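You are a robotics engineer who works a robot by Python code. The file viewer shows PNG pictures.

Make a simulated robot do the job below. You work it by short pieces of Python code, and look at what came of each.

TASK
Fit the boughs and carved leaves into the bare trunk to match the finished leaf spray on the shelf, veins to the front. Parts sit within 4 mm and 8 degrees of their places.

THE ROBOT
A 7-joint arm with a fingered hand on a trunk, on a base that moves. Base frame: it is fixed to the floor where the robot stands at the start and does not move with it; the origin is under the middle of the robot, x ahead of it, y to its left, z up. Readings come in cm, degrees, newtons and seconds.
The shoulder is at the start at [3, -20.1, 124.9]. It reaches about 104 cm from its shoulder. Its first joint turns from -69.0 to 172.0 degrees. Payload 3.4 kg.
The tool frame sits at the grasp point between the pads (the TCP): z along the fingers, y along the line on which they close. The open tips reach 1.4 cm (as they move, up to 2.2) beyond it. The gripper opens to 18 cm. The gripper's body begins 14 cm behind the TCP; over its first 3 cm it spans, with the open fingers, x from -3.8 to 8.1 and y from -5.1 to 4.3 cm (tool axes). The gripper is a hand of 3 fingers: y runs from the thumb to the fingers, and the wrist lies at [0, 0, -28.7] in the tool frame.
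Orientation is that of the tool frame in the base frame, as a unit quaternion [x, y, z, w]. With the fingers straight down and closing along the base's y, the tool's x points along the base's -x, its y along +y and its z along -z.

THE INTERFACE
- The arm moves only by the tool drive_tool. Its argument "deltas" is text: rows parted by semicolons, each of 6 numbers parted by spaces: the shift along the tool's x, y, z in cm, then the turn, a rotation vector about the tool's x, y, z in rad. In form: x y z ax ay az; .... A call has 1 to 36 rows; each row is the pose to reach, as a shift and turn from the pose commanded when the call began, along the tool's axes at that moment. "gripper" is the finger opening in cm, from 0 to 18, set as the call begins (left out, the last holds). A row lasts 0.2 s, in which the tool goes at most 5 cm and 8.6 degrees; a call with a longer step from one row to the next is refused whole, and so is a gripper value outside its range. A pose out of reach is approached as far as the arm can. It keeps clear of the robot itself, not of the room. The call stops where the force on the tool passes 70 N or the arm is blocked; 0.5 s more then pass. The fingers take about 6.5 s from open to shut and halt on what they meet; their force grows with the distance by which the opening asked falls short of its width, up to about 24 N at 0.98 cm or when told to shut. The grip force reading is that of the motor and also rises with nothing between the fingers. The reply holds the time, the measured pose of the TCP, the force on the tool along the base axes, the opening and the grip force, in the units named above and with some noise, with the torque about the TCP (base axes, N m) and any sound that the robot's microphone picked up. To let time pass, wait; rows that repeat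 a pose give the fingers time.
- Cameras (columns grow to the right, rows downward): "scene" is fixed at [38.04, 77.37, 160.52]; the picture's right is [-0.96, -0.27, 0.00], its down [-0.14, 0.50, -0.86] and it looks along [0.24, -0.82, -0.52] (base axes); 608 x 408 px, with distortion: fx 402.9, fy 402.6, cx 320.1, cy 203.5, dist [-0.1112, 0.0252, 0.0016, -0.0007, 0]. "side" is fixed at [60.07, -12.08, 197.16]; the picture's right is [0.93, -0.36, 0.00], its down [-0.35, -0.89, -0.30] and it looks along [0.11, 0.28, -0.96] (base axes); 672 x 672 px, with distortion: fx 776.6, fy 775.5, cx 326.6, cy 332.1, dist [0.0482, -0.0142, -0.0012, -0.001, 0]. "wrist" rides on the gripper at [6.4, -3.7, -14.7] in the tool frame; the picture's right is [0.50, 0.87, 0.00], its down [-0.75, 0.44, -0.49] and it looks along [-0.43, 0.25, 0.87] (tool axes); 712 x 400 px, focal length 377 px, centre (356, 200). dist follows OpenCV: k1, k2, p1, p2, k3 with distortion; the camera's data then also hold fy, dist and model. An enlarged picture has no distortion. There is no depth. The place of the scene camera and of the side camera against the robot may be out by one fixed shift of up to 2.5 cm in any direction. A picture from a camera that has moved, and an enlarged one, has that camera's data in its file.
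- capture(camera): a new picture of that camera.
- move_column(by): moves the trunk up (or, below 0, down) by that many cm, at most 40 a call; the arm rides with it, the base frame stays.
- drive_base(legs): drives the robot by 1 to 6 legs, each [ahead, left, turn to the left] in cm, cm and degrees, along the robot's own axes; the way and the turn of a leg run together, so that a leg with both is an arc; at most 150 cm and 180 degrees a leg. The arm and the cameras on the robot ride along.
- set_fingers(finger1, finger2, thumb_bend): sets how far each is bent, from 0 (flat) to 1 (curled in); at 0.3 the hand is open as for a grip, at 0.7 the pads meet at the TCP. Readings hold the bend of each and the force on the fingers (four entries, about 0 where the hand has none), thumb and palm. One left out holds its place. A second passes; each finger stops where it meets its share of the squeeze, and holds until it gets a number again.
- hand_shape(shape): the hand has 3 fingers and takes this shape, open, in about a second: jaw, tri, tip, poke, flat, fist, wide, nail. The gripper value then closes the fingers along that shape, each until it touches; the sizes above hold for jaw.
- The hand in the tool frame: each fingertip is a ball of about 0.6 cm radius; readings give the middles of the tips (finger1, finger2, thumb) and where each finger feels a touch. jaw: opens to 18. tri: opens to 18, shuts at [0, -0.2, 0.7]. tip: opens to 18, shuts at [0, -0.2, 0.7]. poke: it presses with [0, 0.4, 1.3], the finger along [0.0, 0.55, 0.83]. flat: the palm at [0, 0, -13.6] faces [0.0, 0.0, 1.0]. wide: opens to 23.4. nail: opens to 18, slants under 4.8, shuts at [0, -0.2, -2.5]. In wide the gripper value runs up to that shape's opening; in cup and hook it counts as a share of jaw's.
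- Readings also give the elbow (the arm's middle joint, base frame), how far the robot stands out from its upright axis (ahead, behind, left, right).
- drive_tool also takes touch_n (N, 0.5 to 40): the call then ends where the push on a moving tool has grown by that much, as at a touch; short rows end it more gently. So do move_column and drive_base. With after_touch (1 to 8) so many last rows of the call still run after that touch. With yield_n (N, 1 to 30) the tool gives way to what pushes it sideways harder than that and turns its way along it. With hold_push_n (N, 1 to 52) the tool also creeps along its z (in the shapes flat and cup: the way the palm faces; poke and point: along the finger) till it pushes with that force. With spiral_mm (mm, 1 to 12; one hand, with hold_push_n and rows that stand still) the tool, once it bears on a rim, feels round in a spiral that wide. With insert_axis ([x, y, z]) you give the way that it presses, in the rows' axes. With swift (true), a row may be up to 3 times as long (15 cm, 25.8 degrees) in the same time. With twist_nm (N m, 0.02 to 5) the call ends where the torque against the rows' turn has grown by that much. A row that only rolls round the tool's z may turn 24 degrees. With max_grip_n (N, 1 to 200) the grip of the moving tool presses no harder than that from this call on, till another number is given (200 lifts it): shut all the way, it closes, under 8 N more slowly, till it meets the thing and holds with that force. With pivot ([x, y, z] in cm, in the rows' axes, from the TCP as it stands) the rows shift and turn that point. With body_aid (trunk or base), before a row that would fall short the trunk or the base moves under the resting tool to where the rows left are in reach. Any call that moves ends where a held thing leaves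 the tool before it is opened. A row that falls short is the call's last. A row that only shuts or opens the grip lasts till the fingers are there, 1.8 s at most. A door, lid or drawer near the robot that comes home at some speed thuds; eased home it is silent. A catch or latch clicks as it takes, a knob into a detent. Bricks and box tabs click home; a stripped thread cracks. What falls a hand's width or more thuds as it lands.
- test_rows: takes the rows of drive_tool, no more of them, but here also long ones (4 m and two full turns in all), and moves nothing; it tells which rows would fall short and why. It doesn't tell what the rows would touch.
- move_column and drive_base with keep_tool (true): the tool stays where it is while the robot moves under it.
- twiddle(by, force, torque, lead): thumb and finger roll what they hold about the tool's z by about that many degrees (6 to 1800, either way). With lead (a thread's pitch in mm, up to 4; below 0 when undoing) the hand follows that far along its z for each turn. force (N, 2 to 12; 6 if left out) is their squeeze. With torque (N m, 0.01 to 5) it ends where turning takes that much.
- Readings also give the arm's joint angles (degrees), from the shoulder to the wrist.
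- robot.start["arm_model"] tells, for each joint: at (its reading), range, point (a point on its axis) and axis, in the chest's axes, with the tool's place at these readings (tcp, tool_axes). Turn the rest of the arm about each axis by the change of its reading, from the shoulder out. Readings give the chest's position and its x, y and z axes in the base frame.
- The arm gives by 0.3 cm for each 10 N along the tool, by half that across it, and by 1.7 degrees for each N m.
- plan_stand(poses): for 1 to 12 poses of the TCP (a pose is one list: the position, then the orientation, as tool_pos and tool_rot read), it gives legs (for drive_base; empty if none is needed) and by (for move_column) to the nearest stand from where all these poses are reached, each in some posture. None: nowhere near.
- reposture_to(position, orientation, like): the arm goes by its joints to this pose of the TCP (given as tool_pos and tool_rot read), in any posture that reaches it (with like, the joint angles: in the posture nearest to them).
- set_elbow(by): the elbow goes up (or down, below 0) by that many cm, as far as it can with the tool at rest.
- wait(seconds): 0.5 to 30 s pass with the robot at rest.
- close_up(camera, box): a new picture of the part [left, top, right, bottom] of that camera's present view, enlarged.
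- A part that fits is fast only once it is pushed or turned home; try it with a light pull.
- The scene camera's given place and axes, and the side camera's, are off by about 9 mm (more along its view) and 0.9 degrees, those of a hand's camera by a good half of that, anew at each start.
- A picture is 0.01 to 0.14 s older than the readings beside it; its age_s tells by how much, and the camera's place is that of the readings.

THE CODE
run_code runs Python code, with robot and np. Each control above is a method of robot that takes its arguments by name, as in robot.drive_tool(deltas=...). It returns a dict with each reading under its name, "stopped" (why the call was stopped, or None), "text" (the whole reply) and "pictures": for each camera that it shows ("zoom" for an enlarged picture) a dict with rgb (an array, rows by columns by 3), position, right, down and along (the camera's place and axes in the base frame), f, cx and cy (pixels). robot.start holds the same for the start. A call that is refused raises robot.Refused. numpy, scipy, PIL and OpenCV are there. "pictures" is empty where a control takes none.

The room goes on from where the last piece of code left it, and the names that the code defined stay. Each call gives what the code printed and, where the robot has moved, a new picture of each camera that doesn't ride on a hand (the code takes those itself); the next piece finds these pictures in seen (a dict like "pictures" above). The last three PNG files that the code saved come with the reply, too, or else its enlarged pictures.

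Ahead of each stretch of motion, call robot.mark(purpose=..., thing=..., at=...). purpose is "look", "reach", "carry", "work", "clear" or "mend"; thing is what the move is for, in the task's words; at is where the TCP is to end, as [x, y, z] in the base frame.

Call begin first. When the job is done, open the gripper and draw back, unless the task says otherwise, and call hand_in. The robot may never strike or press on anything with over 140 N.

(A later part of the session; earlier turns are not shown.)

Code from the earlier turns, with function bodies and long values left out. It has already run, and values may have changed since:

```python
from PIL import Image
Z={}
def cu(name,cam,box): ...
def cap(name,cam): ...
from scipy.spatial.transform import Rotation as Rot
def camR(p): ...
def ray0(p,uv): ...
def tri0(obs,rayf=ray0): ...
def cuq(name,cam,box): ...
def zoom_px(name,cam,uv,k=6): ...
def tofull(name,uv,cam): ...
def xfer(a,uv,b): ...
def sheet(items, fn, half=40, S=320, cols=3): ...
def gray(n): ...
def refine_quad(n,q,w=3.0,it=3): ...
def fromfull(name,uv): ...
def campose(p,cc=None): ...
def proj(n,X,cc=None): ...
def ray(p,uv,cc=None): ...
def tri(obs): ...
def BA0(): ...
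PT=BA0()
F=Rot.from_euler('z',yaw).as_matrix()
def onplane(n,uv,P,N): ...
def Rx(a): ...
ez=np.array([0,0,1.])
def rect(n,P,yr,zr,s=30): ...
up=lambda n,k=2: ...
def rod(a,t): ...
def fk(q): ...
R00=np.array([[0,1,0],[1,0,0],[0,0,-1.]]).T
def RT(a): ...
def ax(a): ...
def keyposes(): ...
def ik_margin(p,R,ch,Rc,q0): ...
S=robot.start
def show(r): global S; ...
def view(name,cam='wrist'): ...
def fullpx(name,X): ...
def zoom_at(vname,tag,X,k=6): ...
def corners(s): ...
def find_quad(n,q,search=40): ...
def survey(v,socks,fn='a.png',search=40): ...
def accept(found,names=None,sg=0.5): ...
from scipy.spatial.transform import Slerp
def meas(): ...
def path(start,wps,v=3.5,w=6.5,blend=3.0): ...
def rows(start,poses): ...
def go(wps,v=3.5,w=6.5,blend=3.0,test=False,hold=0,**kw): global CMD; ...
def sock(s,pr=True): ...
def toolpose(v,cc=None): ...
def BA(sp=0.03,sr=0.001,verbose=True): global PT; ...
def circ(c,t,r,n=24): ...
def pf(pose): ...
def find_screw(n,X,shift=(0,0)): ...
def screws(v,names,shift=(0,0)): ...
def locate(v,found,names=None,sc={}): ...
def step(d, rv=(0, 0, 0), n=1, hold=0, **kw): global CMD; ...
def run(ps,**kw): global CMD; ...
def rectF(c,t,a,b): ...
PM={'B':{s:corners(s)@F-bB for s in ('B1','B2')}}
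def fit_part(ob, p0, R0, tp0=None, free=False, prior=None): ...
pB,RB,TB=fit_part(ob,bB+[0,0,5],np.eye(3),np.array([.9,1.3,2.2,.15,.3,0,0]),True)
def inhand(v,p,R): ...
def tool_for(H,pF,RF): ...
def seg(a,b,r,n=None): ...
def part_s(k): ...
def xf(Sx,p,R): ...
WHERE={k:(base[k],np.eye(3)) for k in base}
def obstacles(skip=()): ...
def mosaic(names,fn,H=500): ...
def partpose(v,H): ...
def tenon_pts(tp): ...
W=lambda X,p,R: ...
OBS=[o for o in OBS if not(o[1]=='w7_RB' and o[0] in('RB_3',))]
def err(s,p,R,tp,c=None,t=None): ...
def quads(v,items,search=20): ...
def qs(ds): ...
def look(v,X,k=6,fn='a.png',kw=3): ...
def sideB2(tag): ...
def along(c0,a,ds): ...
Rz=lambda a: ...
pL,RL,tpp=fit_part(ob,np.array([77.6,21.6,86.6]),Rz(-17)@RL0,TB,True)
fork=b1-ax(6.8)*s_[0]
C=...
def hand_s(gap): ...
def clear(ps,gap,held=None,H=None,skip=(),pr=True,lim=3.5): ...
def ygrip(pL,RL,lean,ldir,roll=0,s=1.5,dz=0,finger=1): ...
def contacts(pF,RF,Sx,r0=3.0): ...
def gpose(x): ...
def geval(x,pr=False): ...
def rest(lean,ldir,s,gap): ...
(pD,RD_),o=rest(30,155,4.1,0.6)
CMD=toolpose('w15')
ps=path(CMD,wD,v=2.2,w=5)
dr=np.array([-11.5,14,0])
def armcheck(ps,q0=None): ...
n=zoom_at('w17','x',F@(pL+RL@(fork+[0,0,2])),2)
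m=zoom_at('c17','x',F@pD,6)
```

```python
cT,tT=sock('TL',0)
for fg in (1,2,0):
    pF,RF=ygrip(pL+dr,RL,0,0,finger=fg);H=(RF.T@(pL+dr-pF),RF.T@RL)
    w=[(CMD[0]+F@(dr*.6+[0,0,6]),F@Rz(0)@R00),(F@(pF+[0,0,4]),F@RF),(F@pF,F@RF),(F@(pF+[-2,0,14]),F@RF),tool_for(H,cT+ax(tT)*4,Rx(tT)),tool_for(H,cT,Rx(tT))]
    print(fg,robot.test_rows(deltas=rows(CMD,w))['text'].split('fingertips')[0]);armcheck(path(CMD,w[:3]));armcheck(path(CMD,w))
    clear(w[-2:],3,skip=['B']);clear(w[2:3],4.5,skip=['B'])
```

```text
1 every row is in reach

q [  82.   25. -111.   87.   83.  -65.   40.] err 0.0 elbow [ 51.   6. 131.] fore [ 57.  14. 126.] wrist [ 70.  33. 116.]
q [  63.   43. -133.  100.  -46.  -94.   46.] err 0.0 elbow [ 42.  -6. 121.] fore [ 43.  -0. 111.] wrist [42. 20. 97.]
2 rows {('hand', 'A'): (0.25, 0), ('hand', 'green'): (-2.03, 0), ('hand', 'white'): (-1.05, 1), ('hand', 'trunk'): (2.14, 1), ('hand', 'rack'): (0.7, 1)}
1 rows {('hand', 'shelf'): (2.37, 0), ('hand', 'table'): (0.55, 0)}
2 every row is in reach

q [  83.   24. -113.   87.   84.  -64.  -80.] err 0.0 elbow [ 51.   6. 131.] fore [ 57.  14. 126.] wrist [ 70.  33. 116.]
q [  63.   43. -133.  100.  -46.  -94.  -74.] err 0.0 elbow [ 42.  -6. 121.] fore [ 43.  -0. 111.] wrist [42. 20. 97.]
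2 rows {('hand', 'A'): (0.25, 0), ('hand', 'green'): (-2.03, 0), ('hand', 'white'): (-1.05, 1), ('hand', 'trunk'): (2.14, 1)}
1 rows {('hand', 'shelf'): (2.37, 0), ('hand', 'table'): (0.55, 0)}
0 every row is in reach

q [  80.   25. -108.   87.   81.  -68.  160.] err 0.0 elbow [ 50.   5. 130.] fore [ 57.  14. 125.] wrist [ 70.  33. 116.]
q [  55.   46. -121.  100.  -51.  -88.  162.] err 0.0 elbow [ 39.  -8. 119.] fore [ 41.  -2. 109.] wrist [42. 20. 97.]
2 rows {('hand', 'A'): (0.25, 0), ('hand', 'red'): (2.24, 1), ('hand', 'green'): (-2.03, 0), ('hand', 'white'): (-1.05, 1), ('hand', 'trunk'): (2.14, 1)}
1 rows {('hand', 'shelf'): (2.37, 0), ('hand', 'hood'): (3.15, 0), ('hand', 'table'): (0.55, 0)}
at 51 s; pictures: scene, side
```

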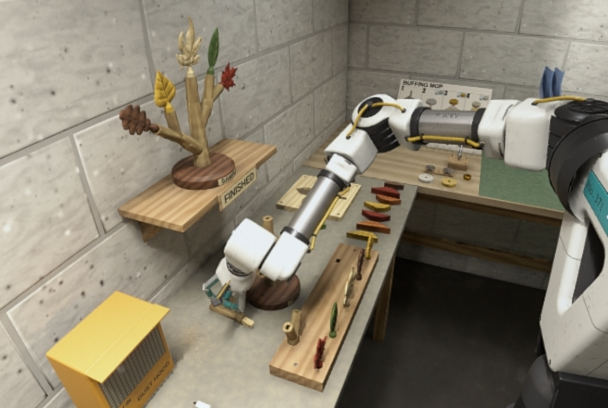

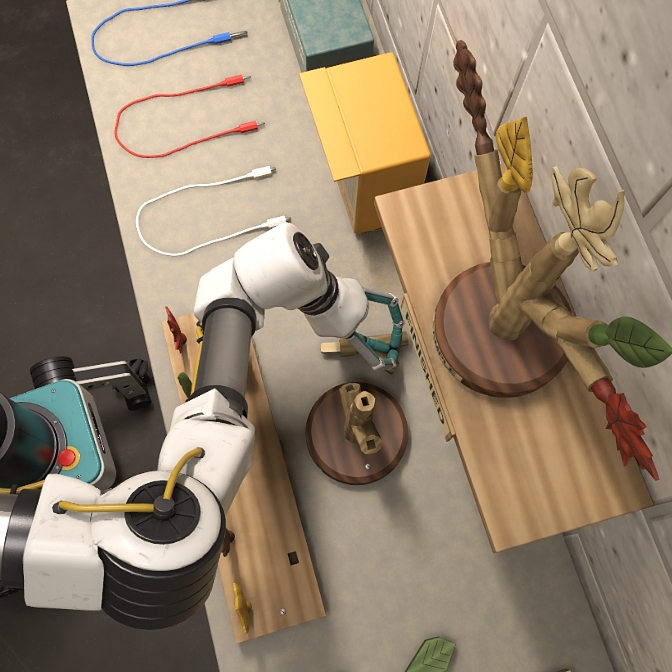

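```python
r=go([(CMD[0]+F@(dr*0.6),CMD[1])],v=1.0,hold_push_n=3,insert_axis=list(CMD[1].T@[0,0,-1.]))
WHERE['B']=(pL+dr,RL)
cA,tA=sock('A1');cA2,tA2=sock('A2')
f19=survey('w19',['A1','A2','TL'],search=25)
Image.fromarray(Z['w19']['rgb']).save('b.png')
```

```text
t 53.9 stop: None | posF [72.32 31.64 88.34] rvF [ -5.52 -30.04 -28.38] | F_F [ 0.3 -0.9  3.8] T_F [-0.02 -0.    0.02] | gap 0.53 grip 0.1 [0.0, 0.0, 0.0, 0.0, 4.1, 0.0]
   q [77.7, 25.1, -115.9, 101.8, 42.5, -78.0, 128.3] elbow [50.18, 0.88, 127.89] tips [[0.82, 0.39, 0.82], [-0.74, 0.43, 0.75], [0.03, -0.95, 0.71]]
    ['touch: [-, -, [0.16, -1.91, 0.51]]', "joints allow a turn about the tool's z of: [120.0, -320.0]"]
A1 [58.467 30.744 95.148] ex [ 0.727  0.002 -0.   ] ey [-0.004  0.948 -0.377] 1.02 tilt 21.7
A2 [58.471 25.954 95.002] ex [ 0.728 -0.     0.002] ey [-0.002  0.924  0.461] 1.032 tilt -26.5
at 54 s; pictures: scene, side, b.png
```

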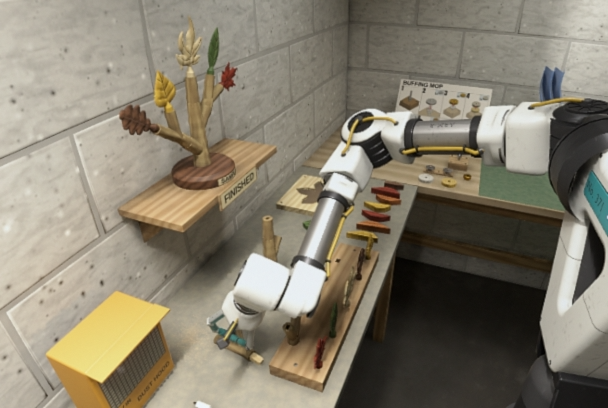

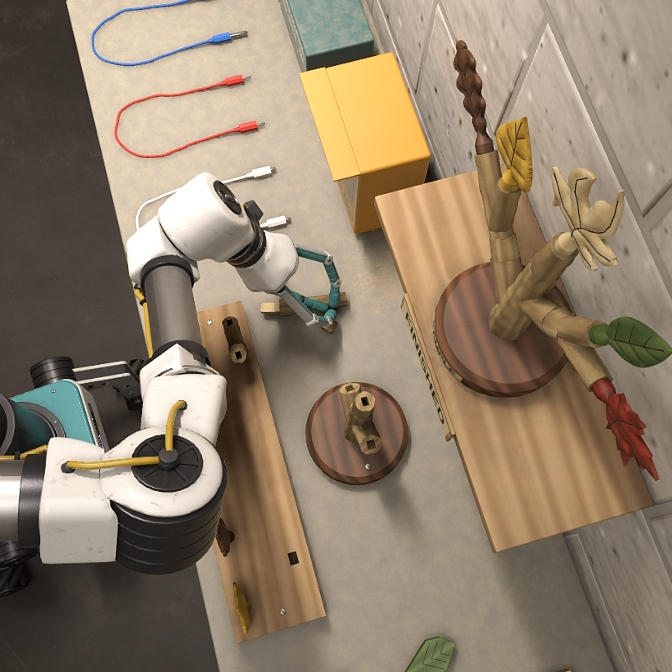

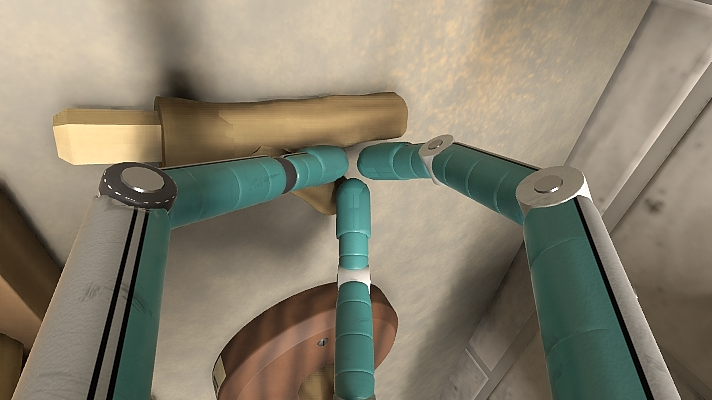

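```python
bA=np.array([58.47,28.55,88.43])
sheet([(n,proj(n,F@bA),proj(n,circ(bA,0,1.25)),h) for n,h in (('sc_A',70),('w0_bA',80),('sd_bA',100))],'a.png',S=360)
gA=bA+[0.4,-0.03,3.5]
CMD=toolpose('w19')
wA=[(CMD[0]+[0,0,5],CMD[1]),(F@[65,30,100],Slerp([0,1],Rot.from_matrix([CMD[1],RT(0)]))(0.7).as_matrix()),(F@(gA+[0.5,0,7.5]),RT(0)),(F@(gA+[0.5,0,6]),RT(0))]
ps=path(CMD,wA,v=2.5,w=6);clear(ps[2:],5.5)
clear(path(wA[-1],[(F@(gA+[.5,0,1.5]),RT(0)),(F@gA,RT(0))],v=.5),5.5)
```

```text
10 rows {('hand', 'A'): (2.12, 9), ('hand', 'B'): (2.79, 0)}
15 rows {('hand', 'A'): (0.88, 7), ('hand', 'red'): (1.46, 14), ('hand', 'green'): (2.37, 14), ('hand', 'rack'): (2.21, 14)}
at 54 s; pictures: a.png
```

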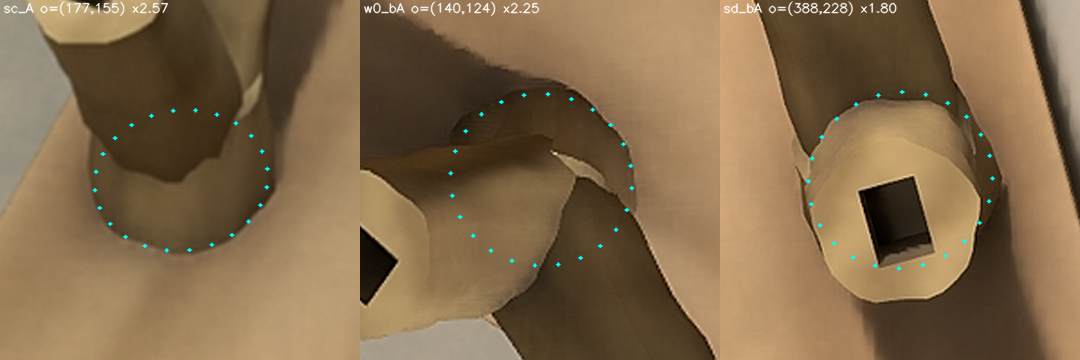

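```python
robot.mark(purpose='reach',thing='short bough',at=list(F@gA))
ps=path(CMD,wA,v=2.5,w=6)
run(ps[:2]);tg=ps[-1];run(ps[2:],gripper=5.5)
f20=survey('w20',['A1','A2','TL'],search=30)
locate('w20',f20,['A1','A2']);print(pf(tg))
Image.fromarray(Z['w20']['rgb']).save('b.png')
```

```text
t 54.9 stop: None | posF [72.21 31.77 90.72] rvF [ -5.52 -30.02 -28.28] | F_F [0.  0.7 0.2] T_F [-0.02  0.04 -0.02] | gap 0.5 grip 0.0 [0.1, 0.0, 0.1, 0.1, 0.1, 0.1]
   q [79.2, 26.1, -114.4, 104.3, 43.9, -80.0, 127.6] elbow [50.16, 0.71, 128.6] tips [[0.82, 0.39, 0.82], [-0.74, 0.43, 0.75], [0.03, -0.95, 0.71]]
t 57.3 stop: None | posF [59.33 28.49 97.96] rvF [0.   0.   0.26] | F_F [-0.2 -0.3 -0.3] T_F [ 0.01  0.03 -0.01] | gap 5.44 grip 0.1 [0.0, 0.0, 0.1, 0.0, 0.0, 0.0]
   q [89.4, 42.2, -106.0, 121.0, 80.7, -76.4, 85.3] elbow [45.65, -8.68, 135.82] tips [[3.02, 1.7, 0.85], [-3.06, 1.73, 0.73], [-0.01, -3.46, 0.69]]
A1 shift [ -6.8 -12.2] shape 1.3 score 91
A2 shift [-7.3 -8.6] shape 1.3 score 50
TL shift [-3.  -1.9] shape 0.3 score 99
locate w20 cost 2.6 [ 0.093 -0.07  -0.043] [-0.01   0.009  0.028] -> (array([59.36 , 28.492, 97.937]), array([ 0.02, -0.04,  0.17]))
(array([59.37, 28.52, 97.93]), array([0., 0., 0.]))
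at 57 s; pictures: scene, side, a.png, b.png
```

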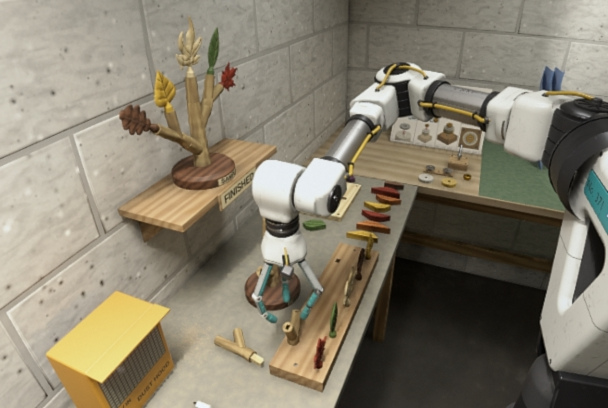

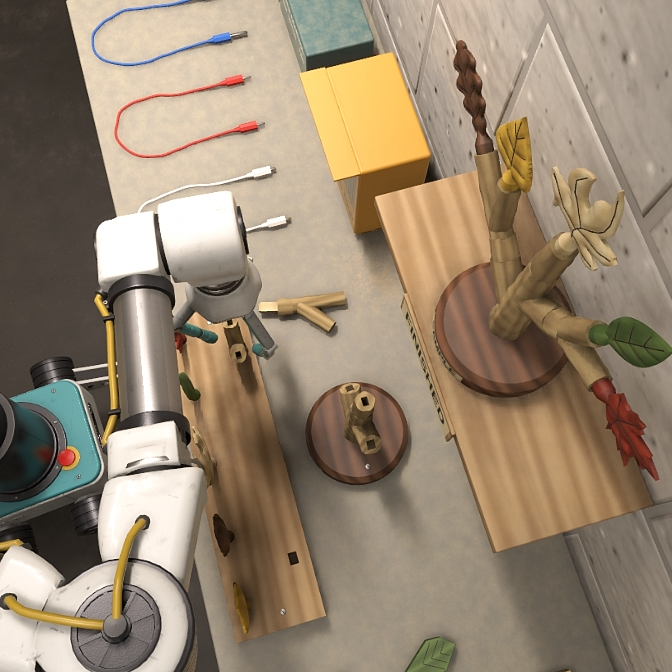

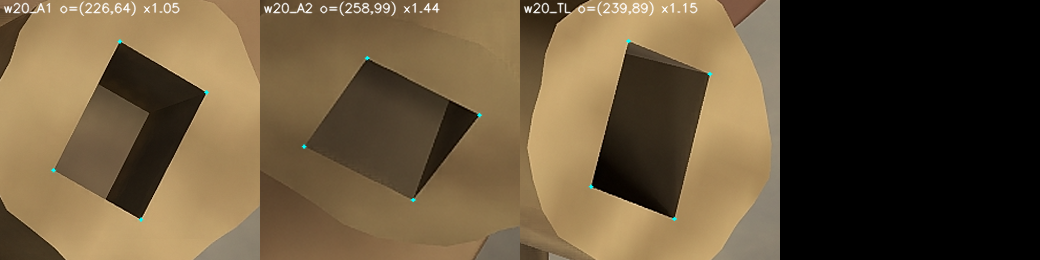

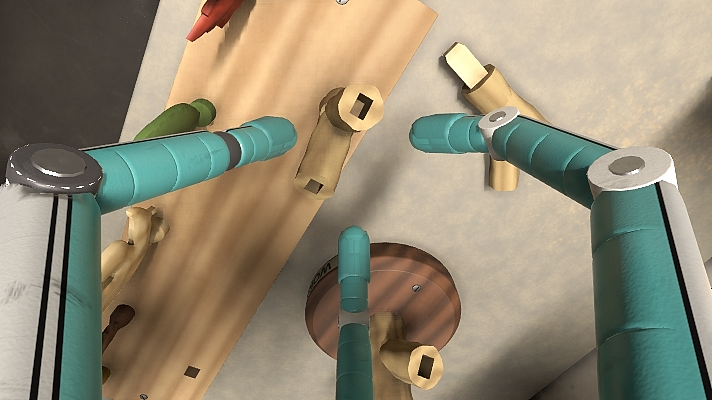

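```python
f20.update(quads('w20',[('RB',corners('RB'))],15));accept(f20,['A1','A2','TL'])
for i in (0,1): OBS.append((f'RB_{i}',f20['RB'][0],f20['RB'][1][i],1.0))
BA(sp=0.09,verbose=False)
for s in ('T0','TL','TR','A1','A2'): sock(s)
go([(F@(gA+[.5,0,1.5]),RT(0)),(F@gA,RT(0))],v=1.5,blend=1)
step([0,0,0],hold=6,gripper=0,max_grip_n=16)
f21=survey('w21',['A1','A2','TL'],search=50)
Image.fromarray(Z['w21']['rgb']).save('b.png')
```

```text
w20_RB shift [0.7 0.9] shape 1.2 sc 64
cost 28.2 488 sd wrist [0.026 0.023 0.069] [0.043 0.066 0.087] sd TL [0.047 0.057 0.06 ]
T0 [ 71.462  12.741 107.584] ex [0.727 0.002 0.003] ey [-0.004  1.029  0.055] 1.031 tilt -3.1
TL [71.456 17.508 95.11 ] ex [ 1.008  0.002 -0.001] ey [-0.001  0.939 -1.048] 1.407 tilt 48.1
TR [71.472  8.879 99.922] ex [ 1.004 -0.001  0.002] ey [0.001 0.975 1.011] 1.405 tilt -46.0
A1 [58.442 30.761 95.158] ex [ 0.73   0.003 -0.001] ey [-0.001  0.955 -0.388] 1.031 tilt 22.1
A2 [58.45  25.972 95.007] ex [ 0.731  0.001 -0.   ] ey [-0.002  0.927  0.453] 1.032 tilt -26.1
t 59.1 stop: None | posF [58.76 28.4  91.78] rvF [0.   0.   0.26] | F_F [-0.7 -0.7 -0.2] T_F [ 0.01 -0.01 -0.01] | gap 5.44 grip 0.1 [0.1, 0.0, 0.0, 0.0, 0.0, 0.0]
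   q [84.6, 41.0, -109.9, 118.6, 74.3, -71.8, 86.3] elbow [46.0, -7.91, 132.73] tips [[3.02, 1.7, 0.85], [-3.06, 1.73, 0.73], [-0.01, -3.46, 0.69]]
    ["joints allow a turn about the tool's z of: [90.0, -260.0]"]
t 62.4 stop: None | posF [58.81 28.55 91.94] rvF [ 0.01 -0.16  0.26] | F_F [ 3.6  1.1 -0.4] T_F [-0.01 -0.03  0.04] | gap 2.2 grip 16.0 [13.8, 15.9, 0.0, 0.1, 21.9, 0.1]
   q [84.7, 41.0, -109.9, 118.5, 74.2, -71.8, 86.1] elbow [45.89, -7.78, 133.04] tips [[1.1, 0.71, 0.63], [-0.1, 0.74, 0.27], [0.07, -1.89, 0.67]]
    ['mean force: [1.14, 0.47, 0.18]', 'touch: [[0.9, 0.39, 0.6], [0.02, 0.21, 0.73], [0.13, -1.62, 0.8]]']
A1 shift [-49.9  21.7] shape 13.8 score 21
A2 shift [-48.  38.] shape 12.7 score 8
at 62 s; pictures: scene, side, a.png, b.png
```

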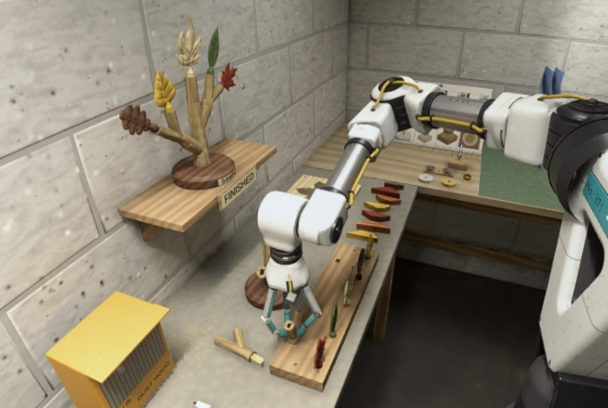

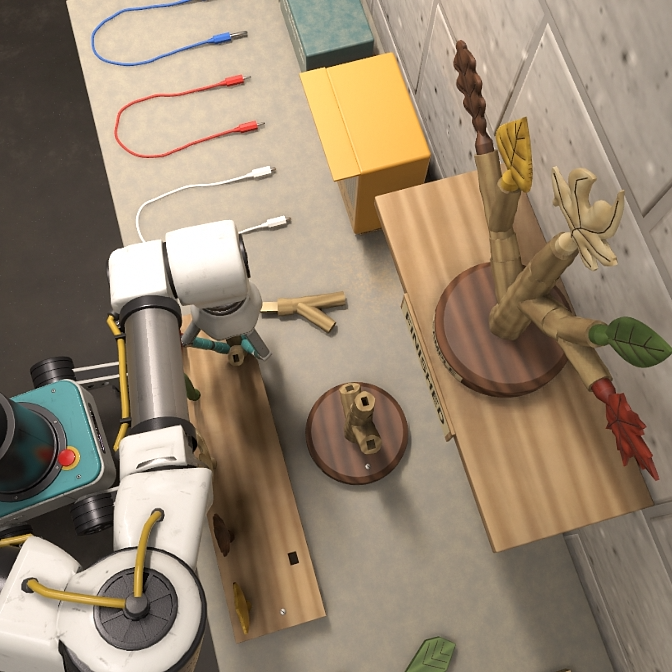

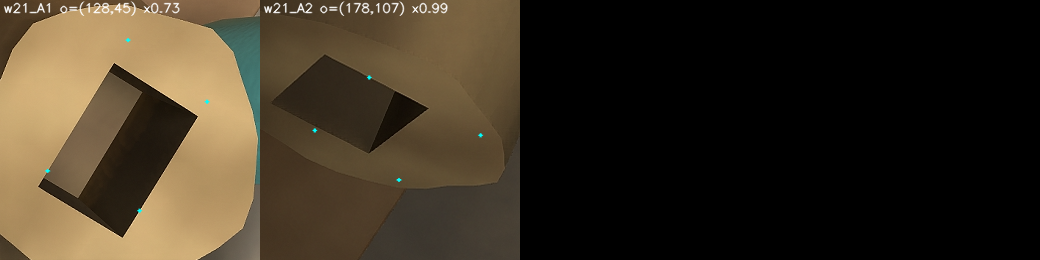

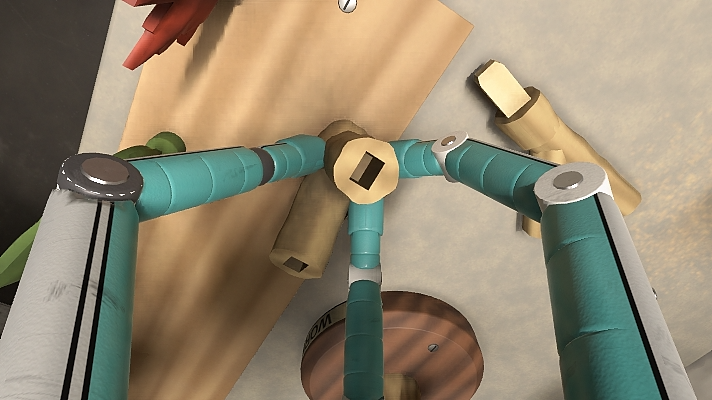

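```python
bA=np.array([58.45,28.55,88.43])
PM['A']={s:corners(s)@F-bA for s in ('A1','A2')}
def heldA(v,p,R,search=25,extra=[],pr=(1,0.2)):
    h=quads(v,[(s,W(PM['A'][s],p,R)) for s in('A1','A2')],search)
    p,R,_=fit_part([(PM['A'][s],n,q,1.0) for s,(n,q) in h.items()]+extra,p,R,TB,prior=pr);H=inhand(v,p,R)
    print('in hand',H[0],np.degrees(Rot.from_matrix(R00@H[1]).as_rotvec()));return H,h
view('w21');HA,h=heldA('w21',bA,Rot.from_euler('y',-3,degrees=True).as_matrix(),60)
robot.mark(purpose='carry',thing='short bough',at=list(tool_for(HA,sock('TR',0)[0],Rx(-46))[0]))
run([(CMD[0]+F@d,CMD[1]) for d in ([.25,.03,0.1],[.35,.05,.5],[.35,.05,1.0],[.35,.05,1.5])])
view('w22');HA,h=heldA('w22',*partpose('w22',HA),60)
sheet(qs([h]),'a.png',S=200,cols=2);Image.fromarray(Z['w22']['rgb']).save('b.png')
```

```text
w21_A1 shift [-45.8  58.9] shape 4.2 sc 28
w21_A2 shift [-46.2  37.8] shape 9.7 sc 24
part [58.026 28.253 88.512] [ 0.619 -0.166 -0.831] cost 114.7 max 7.9 sd [0.048 0.041 0.03 ] [0.233 0.405 0.08 ] []
in hand [-0.213 -0.866  3.522] [ 0.713 -0.108 -1.149]
t 64.7 stop: None | posF [59.04 28.59 93.4 ] rvF [-0.09  0.24  0.26] | F_F [-1.  -0.6 -5.3] T_F [-0.03  0.08  0.11] | gap 2.33 grip 15.6 [13.1, 12.1, 0.0, 0.0, 23.7, 0.1]
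   q [85.9, 41.0, -108.8, 118.8, 76.3, -73.2, 85.6] elbow [46.14, -8.04, 133.66] tips [[1.0, 0.63, 0.66], [-0.2, 0.53, 0.36], [0.01, -2.03, 0.69]]
    ['touch: [[0.85, 0.29, 0.49], [-0.14, 0.19, 0.82], [0.12, -1.78, 0.69]]']
w22_A1 shift [32.6 26.4] shape 11.4 sc 34
w22_A2 shift [-32.2 -16. ] shape 7.9 sc 20
part [58.41  28.58  90.039] [ 1.939 -0.724 -6.136] cost 0.4 max 0.5 sd [0.047 0.041 0.03 ] [0.232 0.398 0.084] []
in hand [-0.043 -0.769  3.421] [ 2.021 -0.903 -6.334]
at 65 s; pictures: scene, side, a.png, b.png
```

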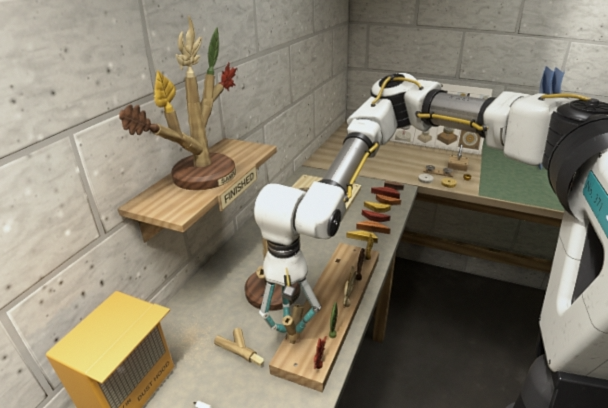

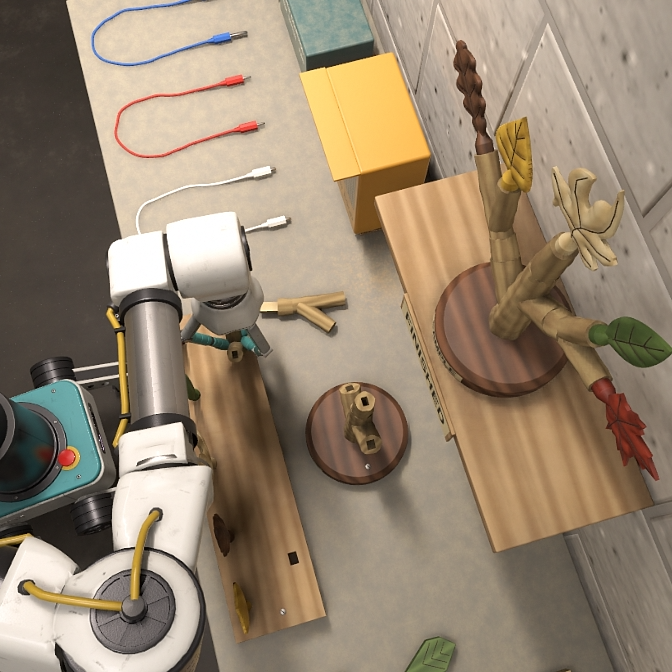

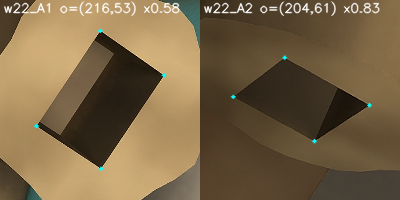

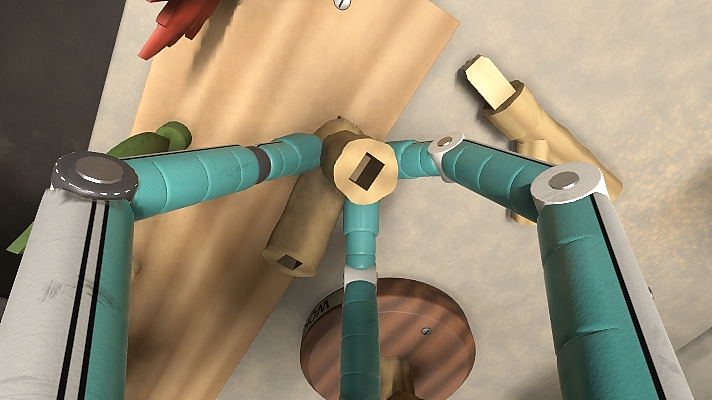

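```python
robot.mark(purpose='mend',thing='short bough',at=list(F@gA))
run([(CMD[0]+F@d,CMD[1]) for d in ([-.05,0,-.4],[-.1,0,-1.0],[-.15,0,-1.5])])
step([-.2,0,0],hold=3,gripper=3.4)
step([0,0,0],hold=3,gripper=1.5,max_grip_n=200)
view('w23');HA,h=heldA('w23',bA,np.eye(3),90)
sheet(qs([h]),'a.png',S=200,cols=2);Image.fromarray(Z['w23']['rgb']).save('b.png')
```

```text
t 66.0 stop: None | posF [59.03 28.58 92.37] rvF [-0.08 -0.08  0.42] | F_F [ 0.8 -0.9  4.4] T_F [-0.03  0.12  0.12] | gap 2.36 grip 15.5 [13.7, 13.9, 0.0, 0.1, 25.6, 0.0]
   q [84.7, 40.7, -109.1, 118.0, 74.9, -72.5, 85.6] elbow [46.27, -7.9, 132.74] tips [[1.0, 0.63, 0.66], [-0.16, 0.46, 0.26], [0.02, -1.98, 0.66]]
    ['touch: [[0.82, 0.28, 0.53], [-0.25, 0.17, 0.85], [0.04, -1.85, 0.71]]']
t 67.4 stop: None | posF [58.76 28.57 91.83] rvF [0.08 0.08 0.09] | F_F [ 0.8 -0.1 -0.3] T_F [-0.    0.03  0.02] | gap 2.95 grip 0.2 [0.0, 1.0, 0.0, 0.0, 0.7, 0.0]
   q [84.2, 40.9, -109.4, 118.5, 74.2, -72.2, 86.2] elbow [45.95, -7.84, 132.7] tips [[1.57, 0.79, 0.66], [-0.82, 0.89, 0.4], [0.03, -2.2, 0.72]]
    ['mean force: [0.69, 0.27, 0.22]', 'touch: [-, [-0.81, 0.44, 0.37], [0.0, -1.73, 0.72]]']
t 68.8 stop: None | posF [58.79 28.57 91.82] rvF [0.08 0.08 0.09] | F_F [-0.1 -0.4 -0.2] T_F [-0.01 -0.02  0.  ] | gap 2.6 grip 18.3 [0.0, 0.1, 0.0, 0.0, 18.7, 0.0]
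   q [84.2, 40.9, -109.4, 118.5, 74.2, -72.2, 86.2] elbow [46.08, -8.17, 132.8] tips [[0.75, 0.77, 0.54], [0.04, 0.69, 0.22], [-0.02, -1.97, 0.5]]
    ['mean force: [0.69, 0.28, 0.14]', 'touch: [-, -, [0.06, -1.61, 0.67]]']
w23_A1 shift [-75.1 -35.1] shape 5.1 sc 66
w23_A2 shift [-76.9 -23.8] shape 4.9 sc 28
part [58.316 28.583 88.563] [ 0.152 -3.159 -0.671] cost 0.3 max 0.3 sd [0.048 0.039 0.027] [0.233 0.405 0.069] []
in hand [ 0.017 -0.493  3.36 ] [ 0.094 -3.184 -0.906]
at 69 s; pictures: scene, side, a.png, b.png
```

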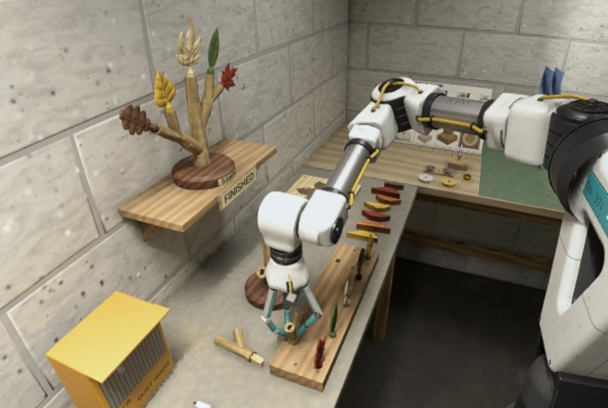

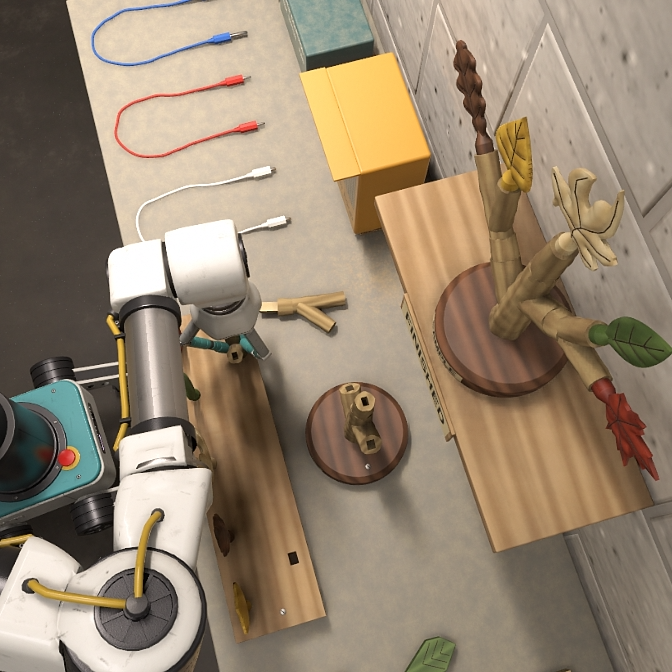

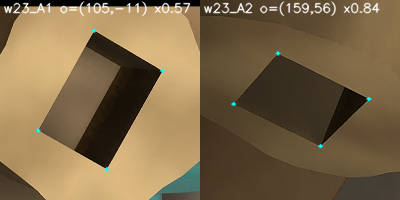

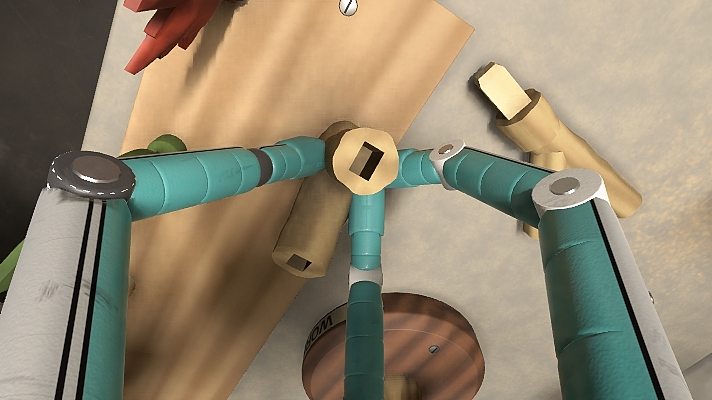

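```python
print(S['text'])
robot.mark(purpose='carry',thing='short bough',at=list(tool_for(HA,sock('TR',0)[0],Rx(-46))[0]))
run([(CMD[0]+F@d,CMD[1]) for d in ([.1,0,.3],[.15,0,.9],[.15,0,1.5])])
view('w24');HA,h=heldA('w24',*partpose('w24',HA),60)
Image.fromarray(Z['w24']['rgb']).save('b.png')
```

```text
t: 68.8
tool_pos: [61.14, 23.12, 91.82]
tool_rot: [0.738, 0.675, 0.0, -0.001]
contact_force: [-0.1, -0.4, -0.2]
mean force: [0.69, 0.28, 0.14]
ft_torque: [-0.01, -0.02, 0.0]
finger_gap: 2.6
grip_force: 18.3
shape: jaw
bend: [0.69, 0.71, 0.63]
finger forces: [0.0, 0.1, 0.0, 0.0, 18.7, 0.0]
fingertips: [[0.75, 0.77, 0.54], [0.04, 0.69, 0.22], [-0.02, -1.97, 0.5]]
touch: [-, -, [0.06, -1.61, 0.67]]
joint angles: [84.2, 40.9, -109.4, 118.5, 74.2, -72.2, 86.2]
elbow: [46.08, -8.17, 132.8]
joints allow a turn about the tool's z of: [90.0, -260.0]
trunk travel left (down, up): [-47.5, 6.7]
robot x, y, heading: [12.78, 34.58, 0.2]
stands out: [52.7, 27.8, 26.2, 51.2]
chest position: [13.47, 34.29, 136.93]
chest axes: [[1.0, 0.0059, -0.0054], [-0.0059, 1.0, 0.0039], [0.0054, -0.0038, 1.0]]
t 70.0 stop: None | posF [58.94 28.5  93.36] rvF [0.08 0.08 0.09] | F_F [-0.7 -0.4 -0.7] T_F [0.01 0.04 0.02] | gap 2.51 grip 24.2 [0.0, 0.1, 0.0, 0.0, 21.6, 0.1]
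   q [86.4, 41.0, -109.5, 119.0, 76.3, -72.6, 86.0] elbow [46.09, -8.0, 133.79] tips [[0.75, 0.77, 0.54], [0.03, 0.67, 0.13], [-0.02, -1.97, 0.5]]
    ['touch: [-, -, [0.0, -1.45, 0.53]]']
w24_A1 shift [10.   6.9] shape 1.2 sc 91
w24_A2 shift [11.5  2.9] shape 1.7 sc 38
part [58.441 28.468 90.038] [ 0.405 -1.825 -0.518] cost 0.3 max 0.4 sd [0.048 0.04  0.028] [0.232 0.405 0.078] []
in hand [ 0.038 -0.577  3.388] [ 0.361 -1.823 -0.741]
at 70 s; pictures: scene, side, b.png
```

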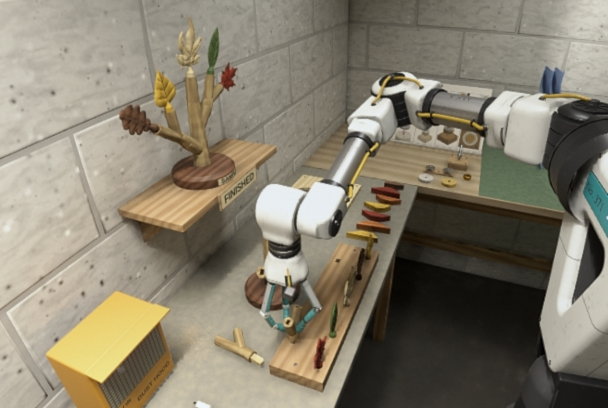

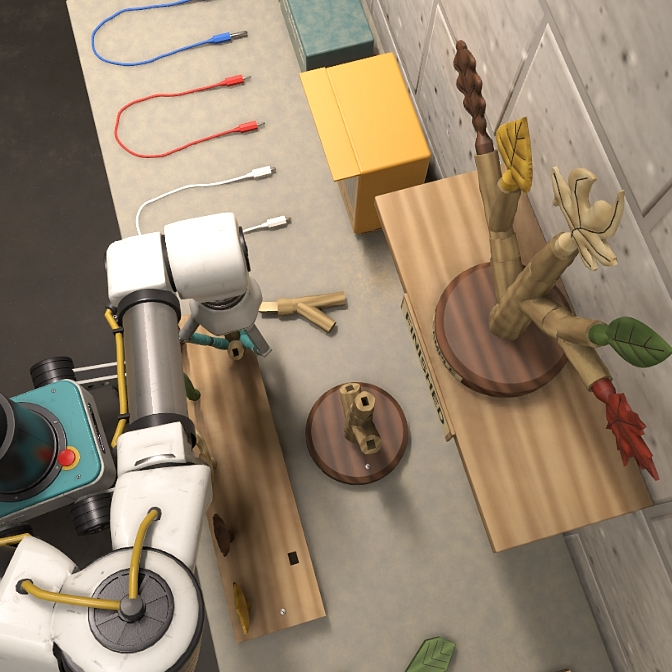

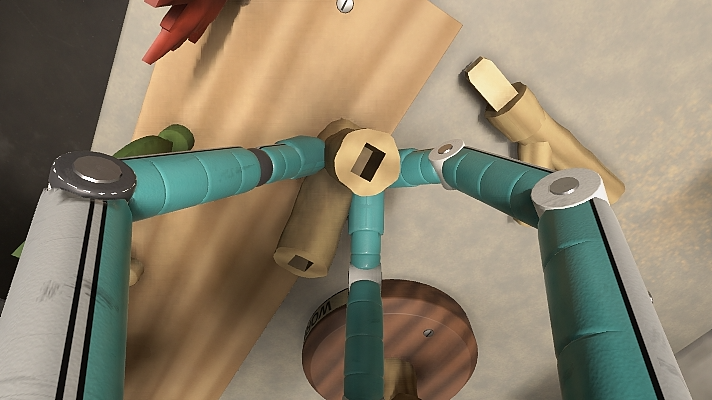

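```python
go([(CMD[0]+[0,0,2.8],CMD[1])],v=1.0)
view('w25');view('c25','scene');view('s25','side')
s25=screws('w25',['sA'])
HA,h=heldA('w25',*partpose('w25',HA),60)
p,R=partpose('w25',HA);X=W(tenon_pts(TB),p,R)
hs=quads('s25',[('A2',W(PM['A']['A2'],p,R))]);hc=quads('c25',[('A1',W(PM['A']['A1'],p,R)),('RA',rectF(bA,0,1.16,1.6))],10)
zoom_at('w25','ten',X.mean(0));zoom_at('c25','ten',X.mean(0),12)
sheet(qs([h,hs,hc])+[('w25_sA',proj('w25_sA',PT['sA']),proj('w25_sA',PT['sA']),50)],'a.png',S=200,cols=6)
sheet([('w25_ten',proj('w25_ten',X[:2]).mean(0),proj('w25_ten',X[:2]),100),('c25_ten',proj('c25_ten',X).mean(0),proj('c25_ten',X[[0,1,3]]),75)],'b.png',S=600,cols=2)
```

```text
t 71.7 stop: None | posF [59.   28.69 96.21] rvF [0.08 0.08 0.09] | F_F [-0.6  0.1 -1.3] T_F [-0.01  0.03  0.03] | gap 2.53 grip 24.2 [0.1, 0.0, 0.0, 0.0, 23.9, 0.0]
   q [88.6, 41.7, -107.6, 120.7, 79.1, -74.8, 86.0] elbow [45.78, -8.38, 135.09] tips [[0.75, 0.77, 0.54], [0.03, 0.67, 0.13], [-0.02, -1.97, 0.5]]
    ['touch: [-, -, [0.05, -1.63, 0.59]]', "joints allow a turn about the tool's z of: [90.0, -260.0]"]
w25_A1 shift [ -3.3 -11. ] shape 0.6 sc 107
w25_A2 shift [-0.4 -3. ] shape 1.5 sc 42
part [58.484 28.631 92.925] [-0.16  -2.316 -0.191] cost 0.2 max 0.4 sd [0.048 0.04  0.027] [0.235 0.409 0.074] []
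in hand [ 0.018 -0.546  3.386] [-0.137 -2.359 -0.454]
s25_A2 shift [ 3.1 -0.2] shape 0.2 sc 56
c25_A1 shift [-2.4  2.5] shape 0.4 sc 95
c25_RA shift [0.7 0.9] shape 0.9 sc 61
Traceback (most recent call last):
  File "code62", line 9, in <module>
    sheet(qs([h,hs,hc])+[('w25_sA',proj('w25_sA',PT['sA']),proj('w25_sA',PT['sA']),50)],'a.png',S=200,cols=6)
                                   ~~~~^^^^^^^^^^^^^^^^^^^
  File "code11", line 21, in proj
    p=Z[n];o,R=campose(p,cc);x=(np.asarray(X,float)-o)@R
      ~^^^
KeyError: 'w25_sA'
at 72 s; pictures: scene, side, 276_zoom.png, 277_zoom.png, 278_zoom.png
```

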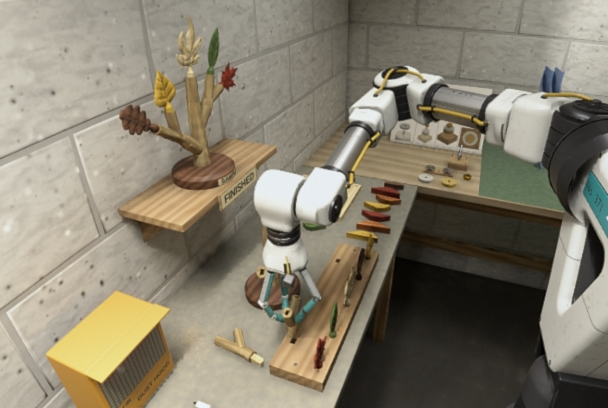

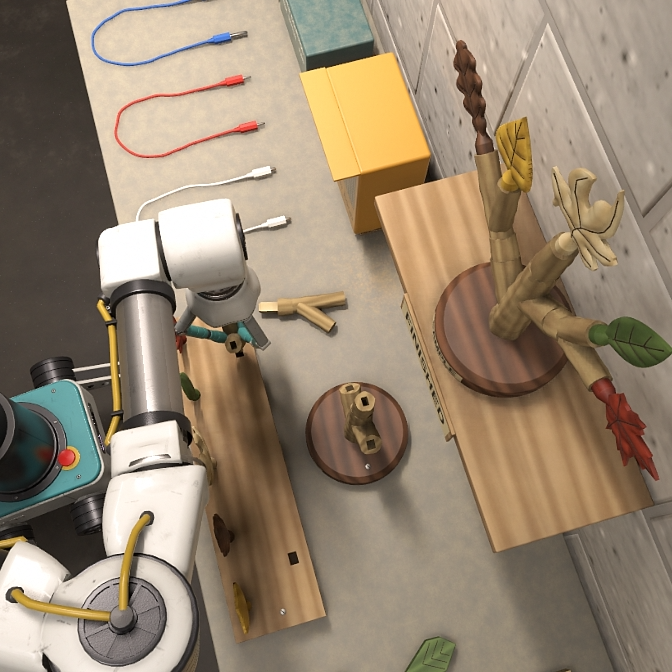

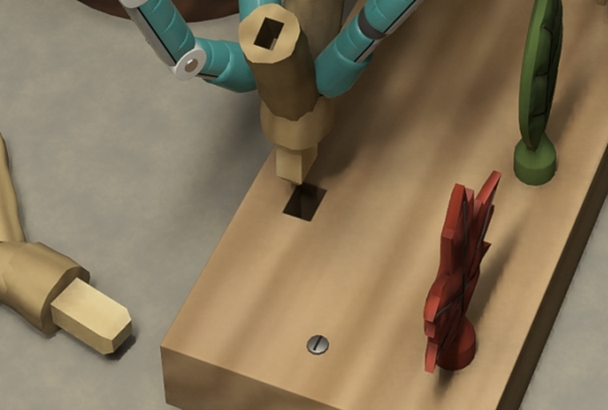

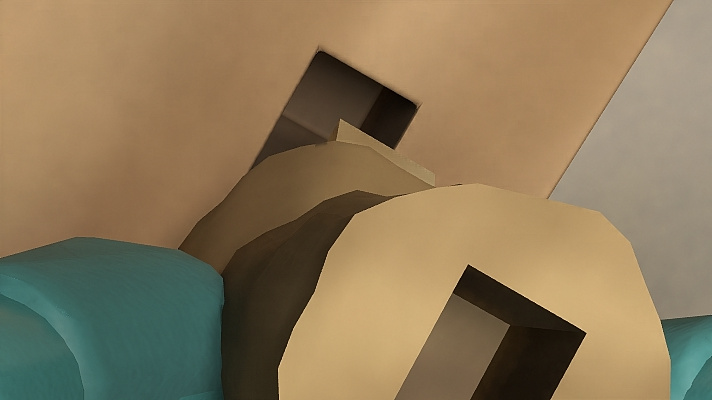

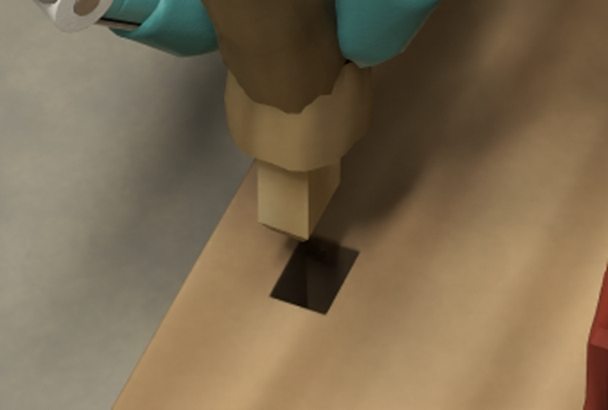

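```python
sheet([('w25_ten',proj('w25_ten',X[:2]).mean(0)-[0,30],proj('w25_ten',X[:2]),100),('c25_ten',proj('c25_ten',X).mean(0),proj('c25_ten',X[[0,1,3]]),75)],'b.png',S=600,cols=2)
```

```text
at 72 s; pictures: b.png
```

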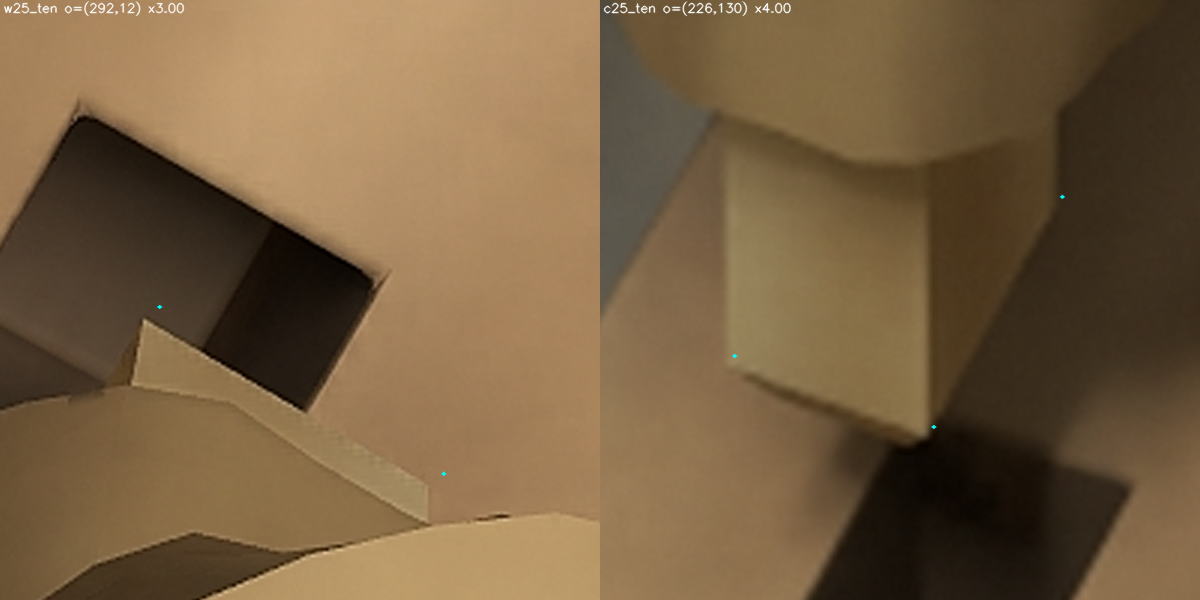

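```python
n,q=hc['RA'];zr=88.45
for i in range(4): PT[f'RA_{i}']=onplane(n,q[i],[0,0,PT['RB_0'][2]],ez)
print(corners('RA')@F,PT['RB_0'][2],PT['rc1'][2])
PT['a0']=PT['RA_0'];PT['a1']=PT['RA_1']
locate('w25',{},sc={'a0':('w25_ten',np.array([292+78/3,12+105/3])),'a1':('w25_ten',np.array([292+383/3,12+277/3]))})
ob=[(PM['A'][s],n,q,1.0) for s,(n,q) in h.items()]+[(PM['A']['A2'],*hs['A2'],.5),(PM['A']['A1'],*hc['A1'],.5),(('t',0),'w25_ten',(292+143/3,12+319/3),1),(('t',1),'w25_ten',(292+429/3,12+487/3),1),(('t',0),'c25_ten',(226+330/4,130+437/4),1),(('t',1),'c25_ten',(226+128/4,130+366/4),1),(('t',3),'c25_ten',(226+456/4,130+207/4),1)]
pA,RA_,TA=fit_part(ob,p,R,TB,True)
HA=inhand('w25',pA,RA_);print(HA[0])
cR,tR=sock('TR',0);CMD=toolpose('w25')
preA=tool_for(HA,cR+ax(tR)*3.7,Rx(tR))
wA=[tool_for(HA,np.array([60,23,100]),Rx(-5)),tool_for(HA,np.array([63,8,104]),Rx(-35)),tool_for(HA,np.array([69,5,103.7]),Rx(-46)),preA]
ps=path(CMD,wA,v=2.8,w=5);clear(ps,[.6,.6,2.8],'A',HA);print(robot.test_rows(deltas=rows(CMD,ps))['text']);armcheck(ps)
```

```text
[[57.847 29.336 88.395]
 [58.989 29.335 88.395]
 [59.013 27.738 88.395]
 [57.844 27.794 88.395]] 88.3951884506702 88.35077447689997
locate w25 cost 3.2 [ 0.067  0.045 -0.05 ] [ 0.038  0.002 -0.051] -> (array([59.088, 28.675, 96.256]), array([0.01, 0.05, 0.21]))
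part [58.535 28.616 92.81 ] [-0.52  -2.15  -0.345] cost 6.3 max 1.5 sd [0.009 0.012 0.007] [0.087 0.076 0.048] [ 1.013  1.417  2.453  0.177  0.339 -0.001  0.023]
[-0.057 -0.55   3.446]
16 rows {('hand', 'shelf'): (1.31, 15), ('hand', 'label'): (2.86, 15), ('part', 'trunk'): (0.45, 15), ('part', 'rack'): (2.01, 0)}
every row is in reach
fingertips at the last pose, as now bent (base frame): [[72.9, -2.1, 104.9], [72.6, -2.8, 104.6], [70.1, -2.4, 104.5]]
q [ 82.  61. -89.  64. 136. -81.  -0.] err 0.0 elbow [ 38. -14. 134.] fore [ 49. -16. 132.] wrist [ 73. -17. 125.]
at 72 s; pictures: scene, side
```

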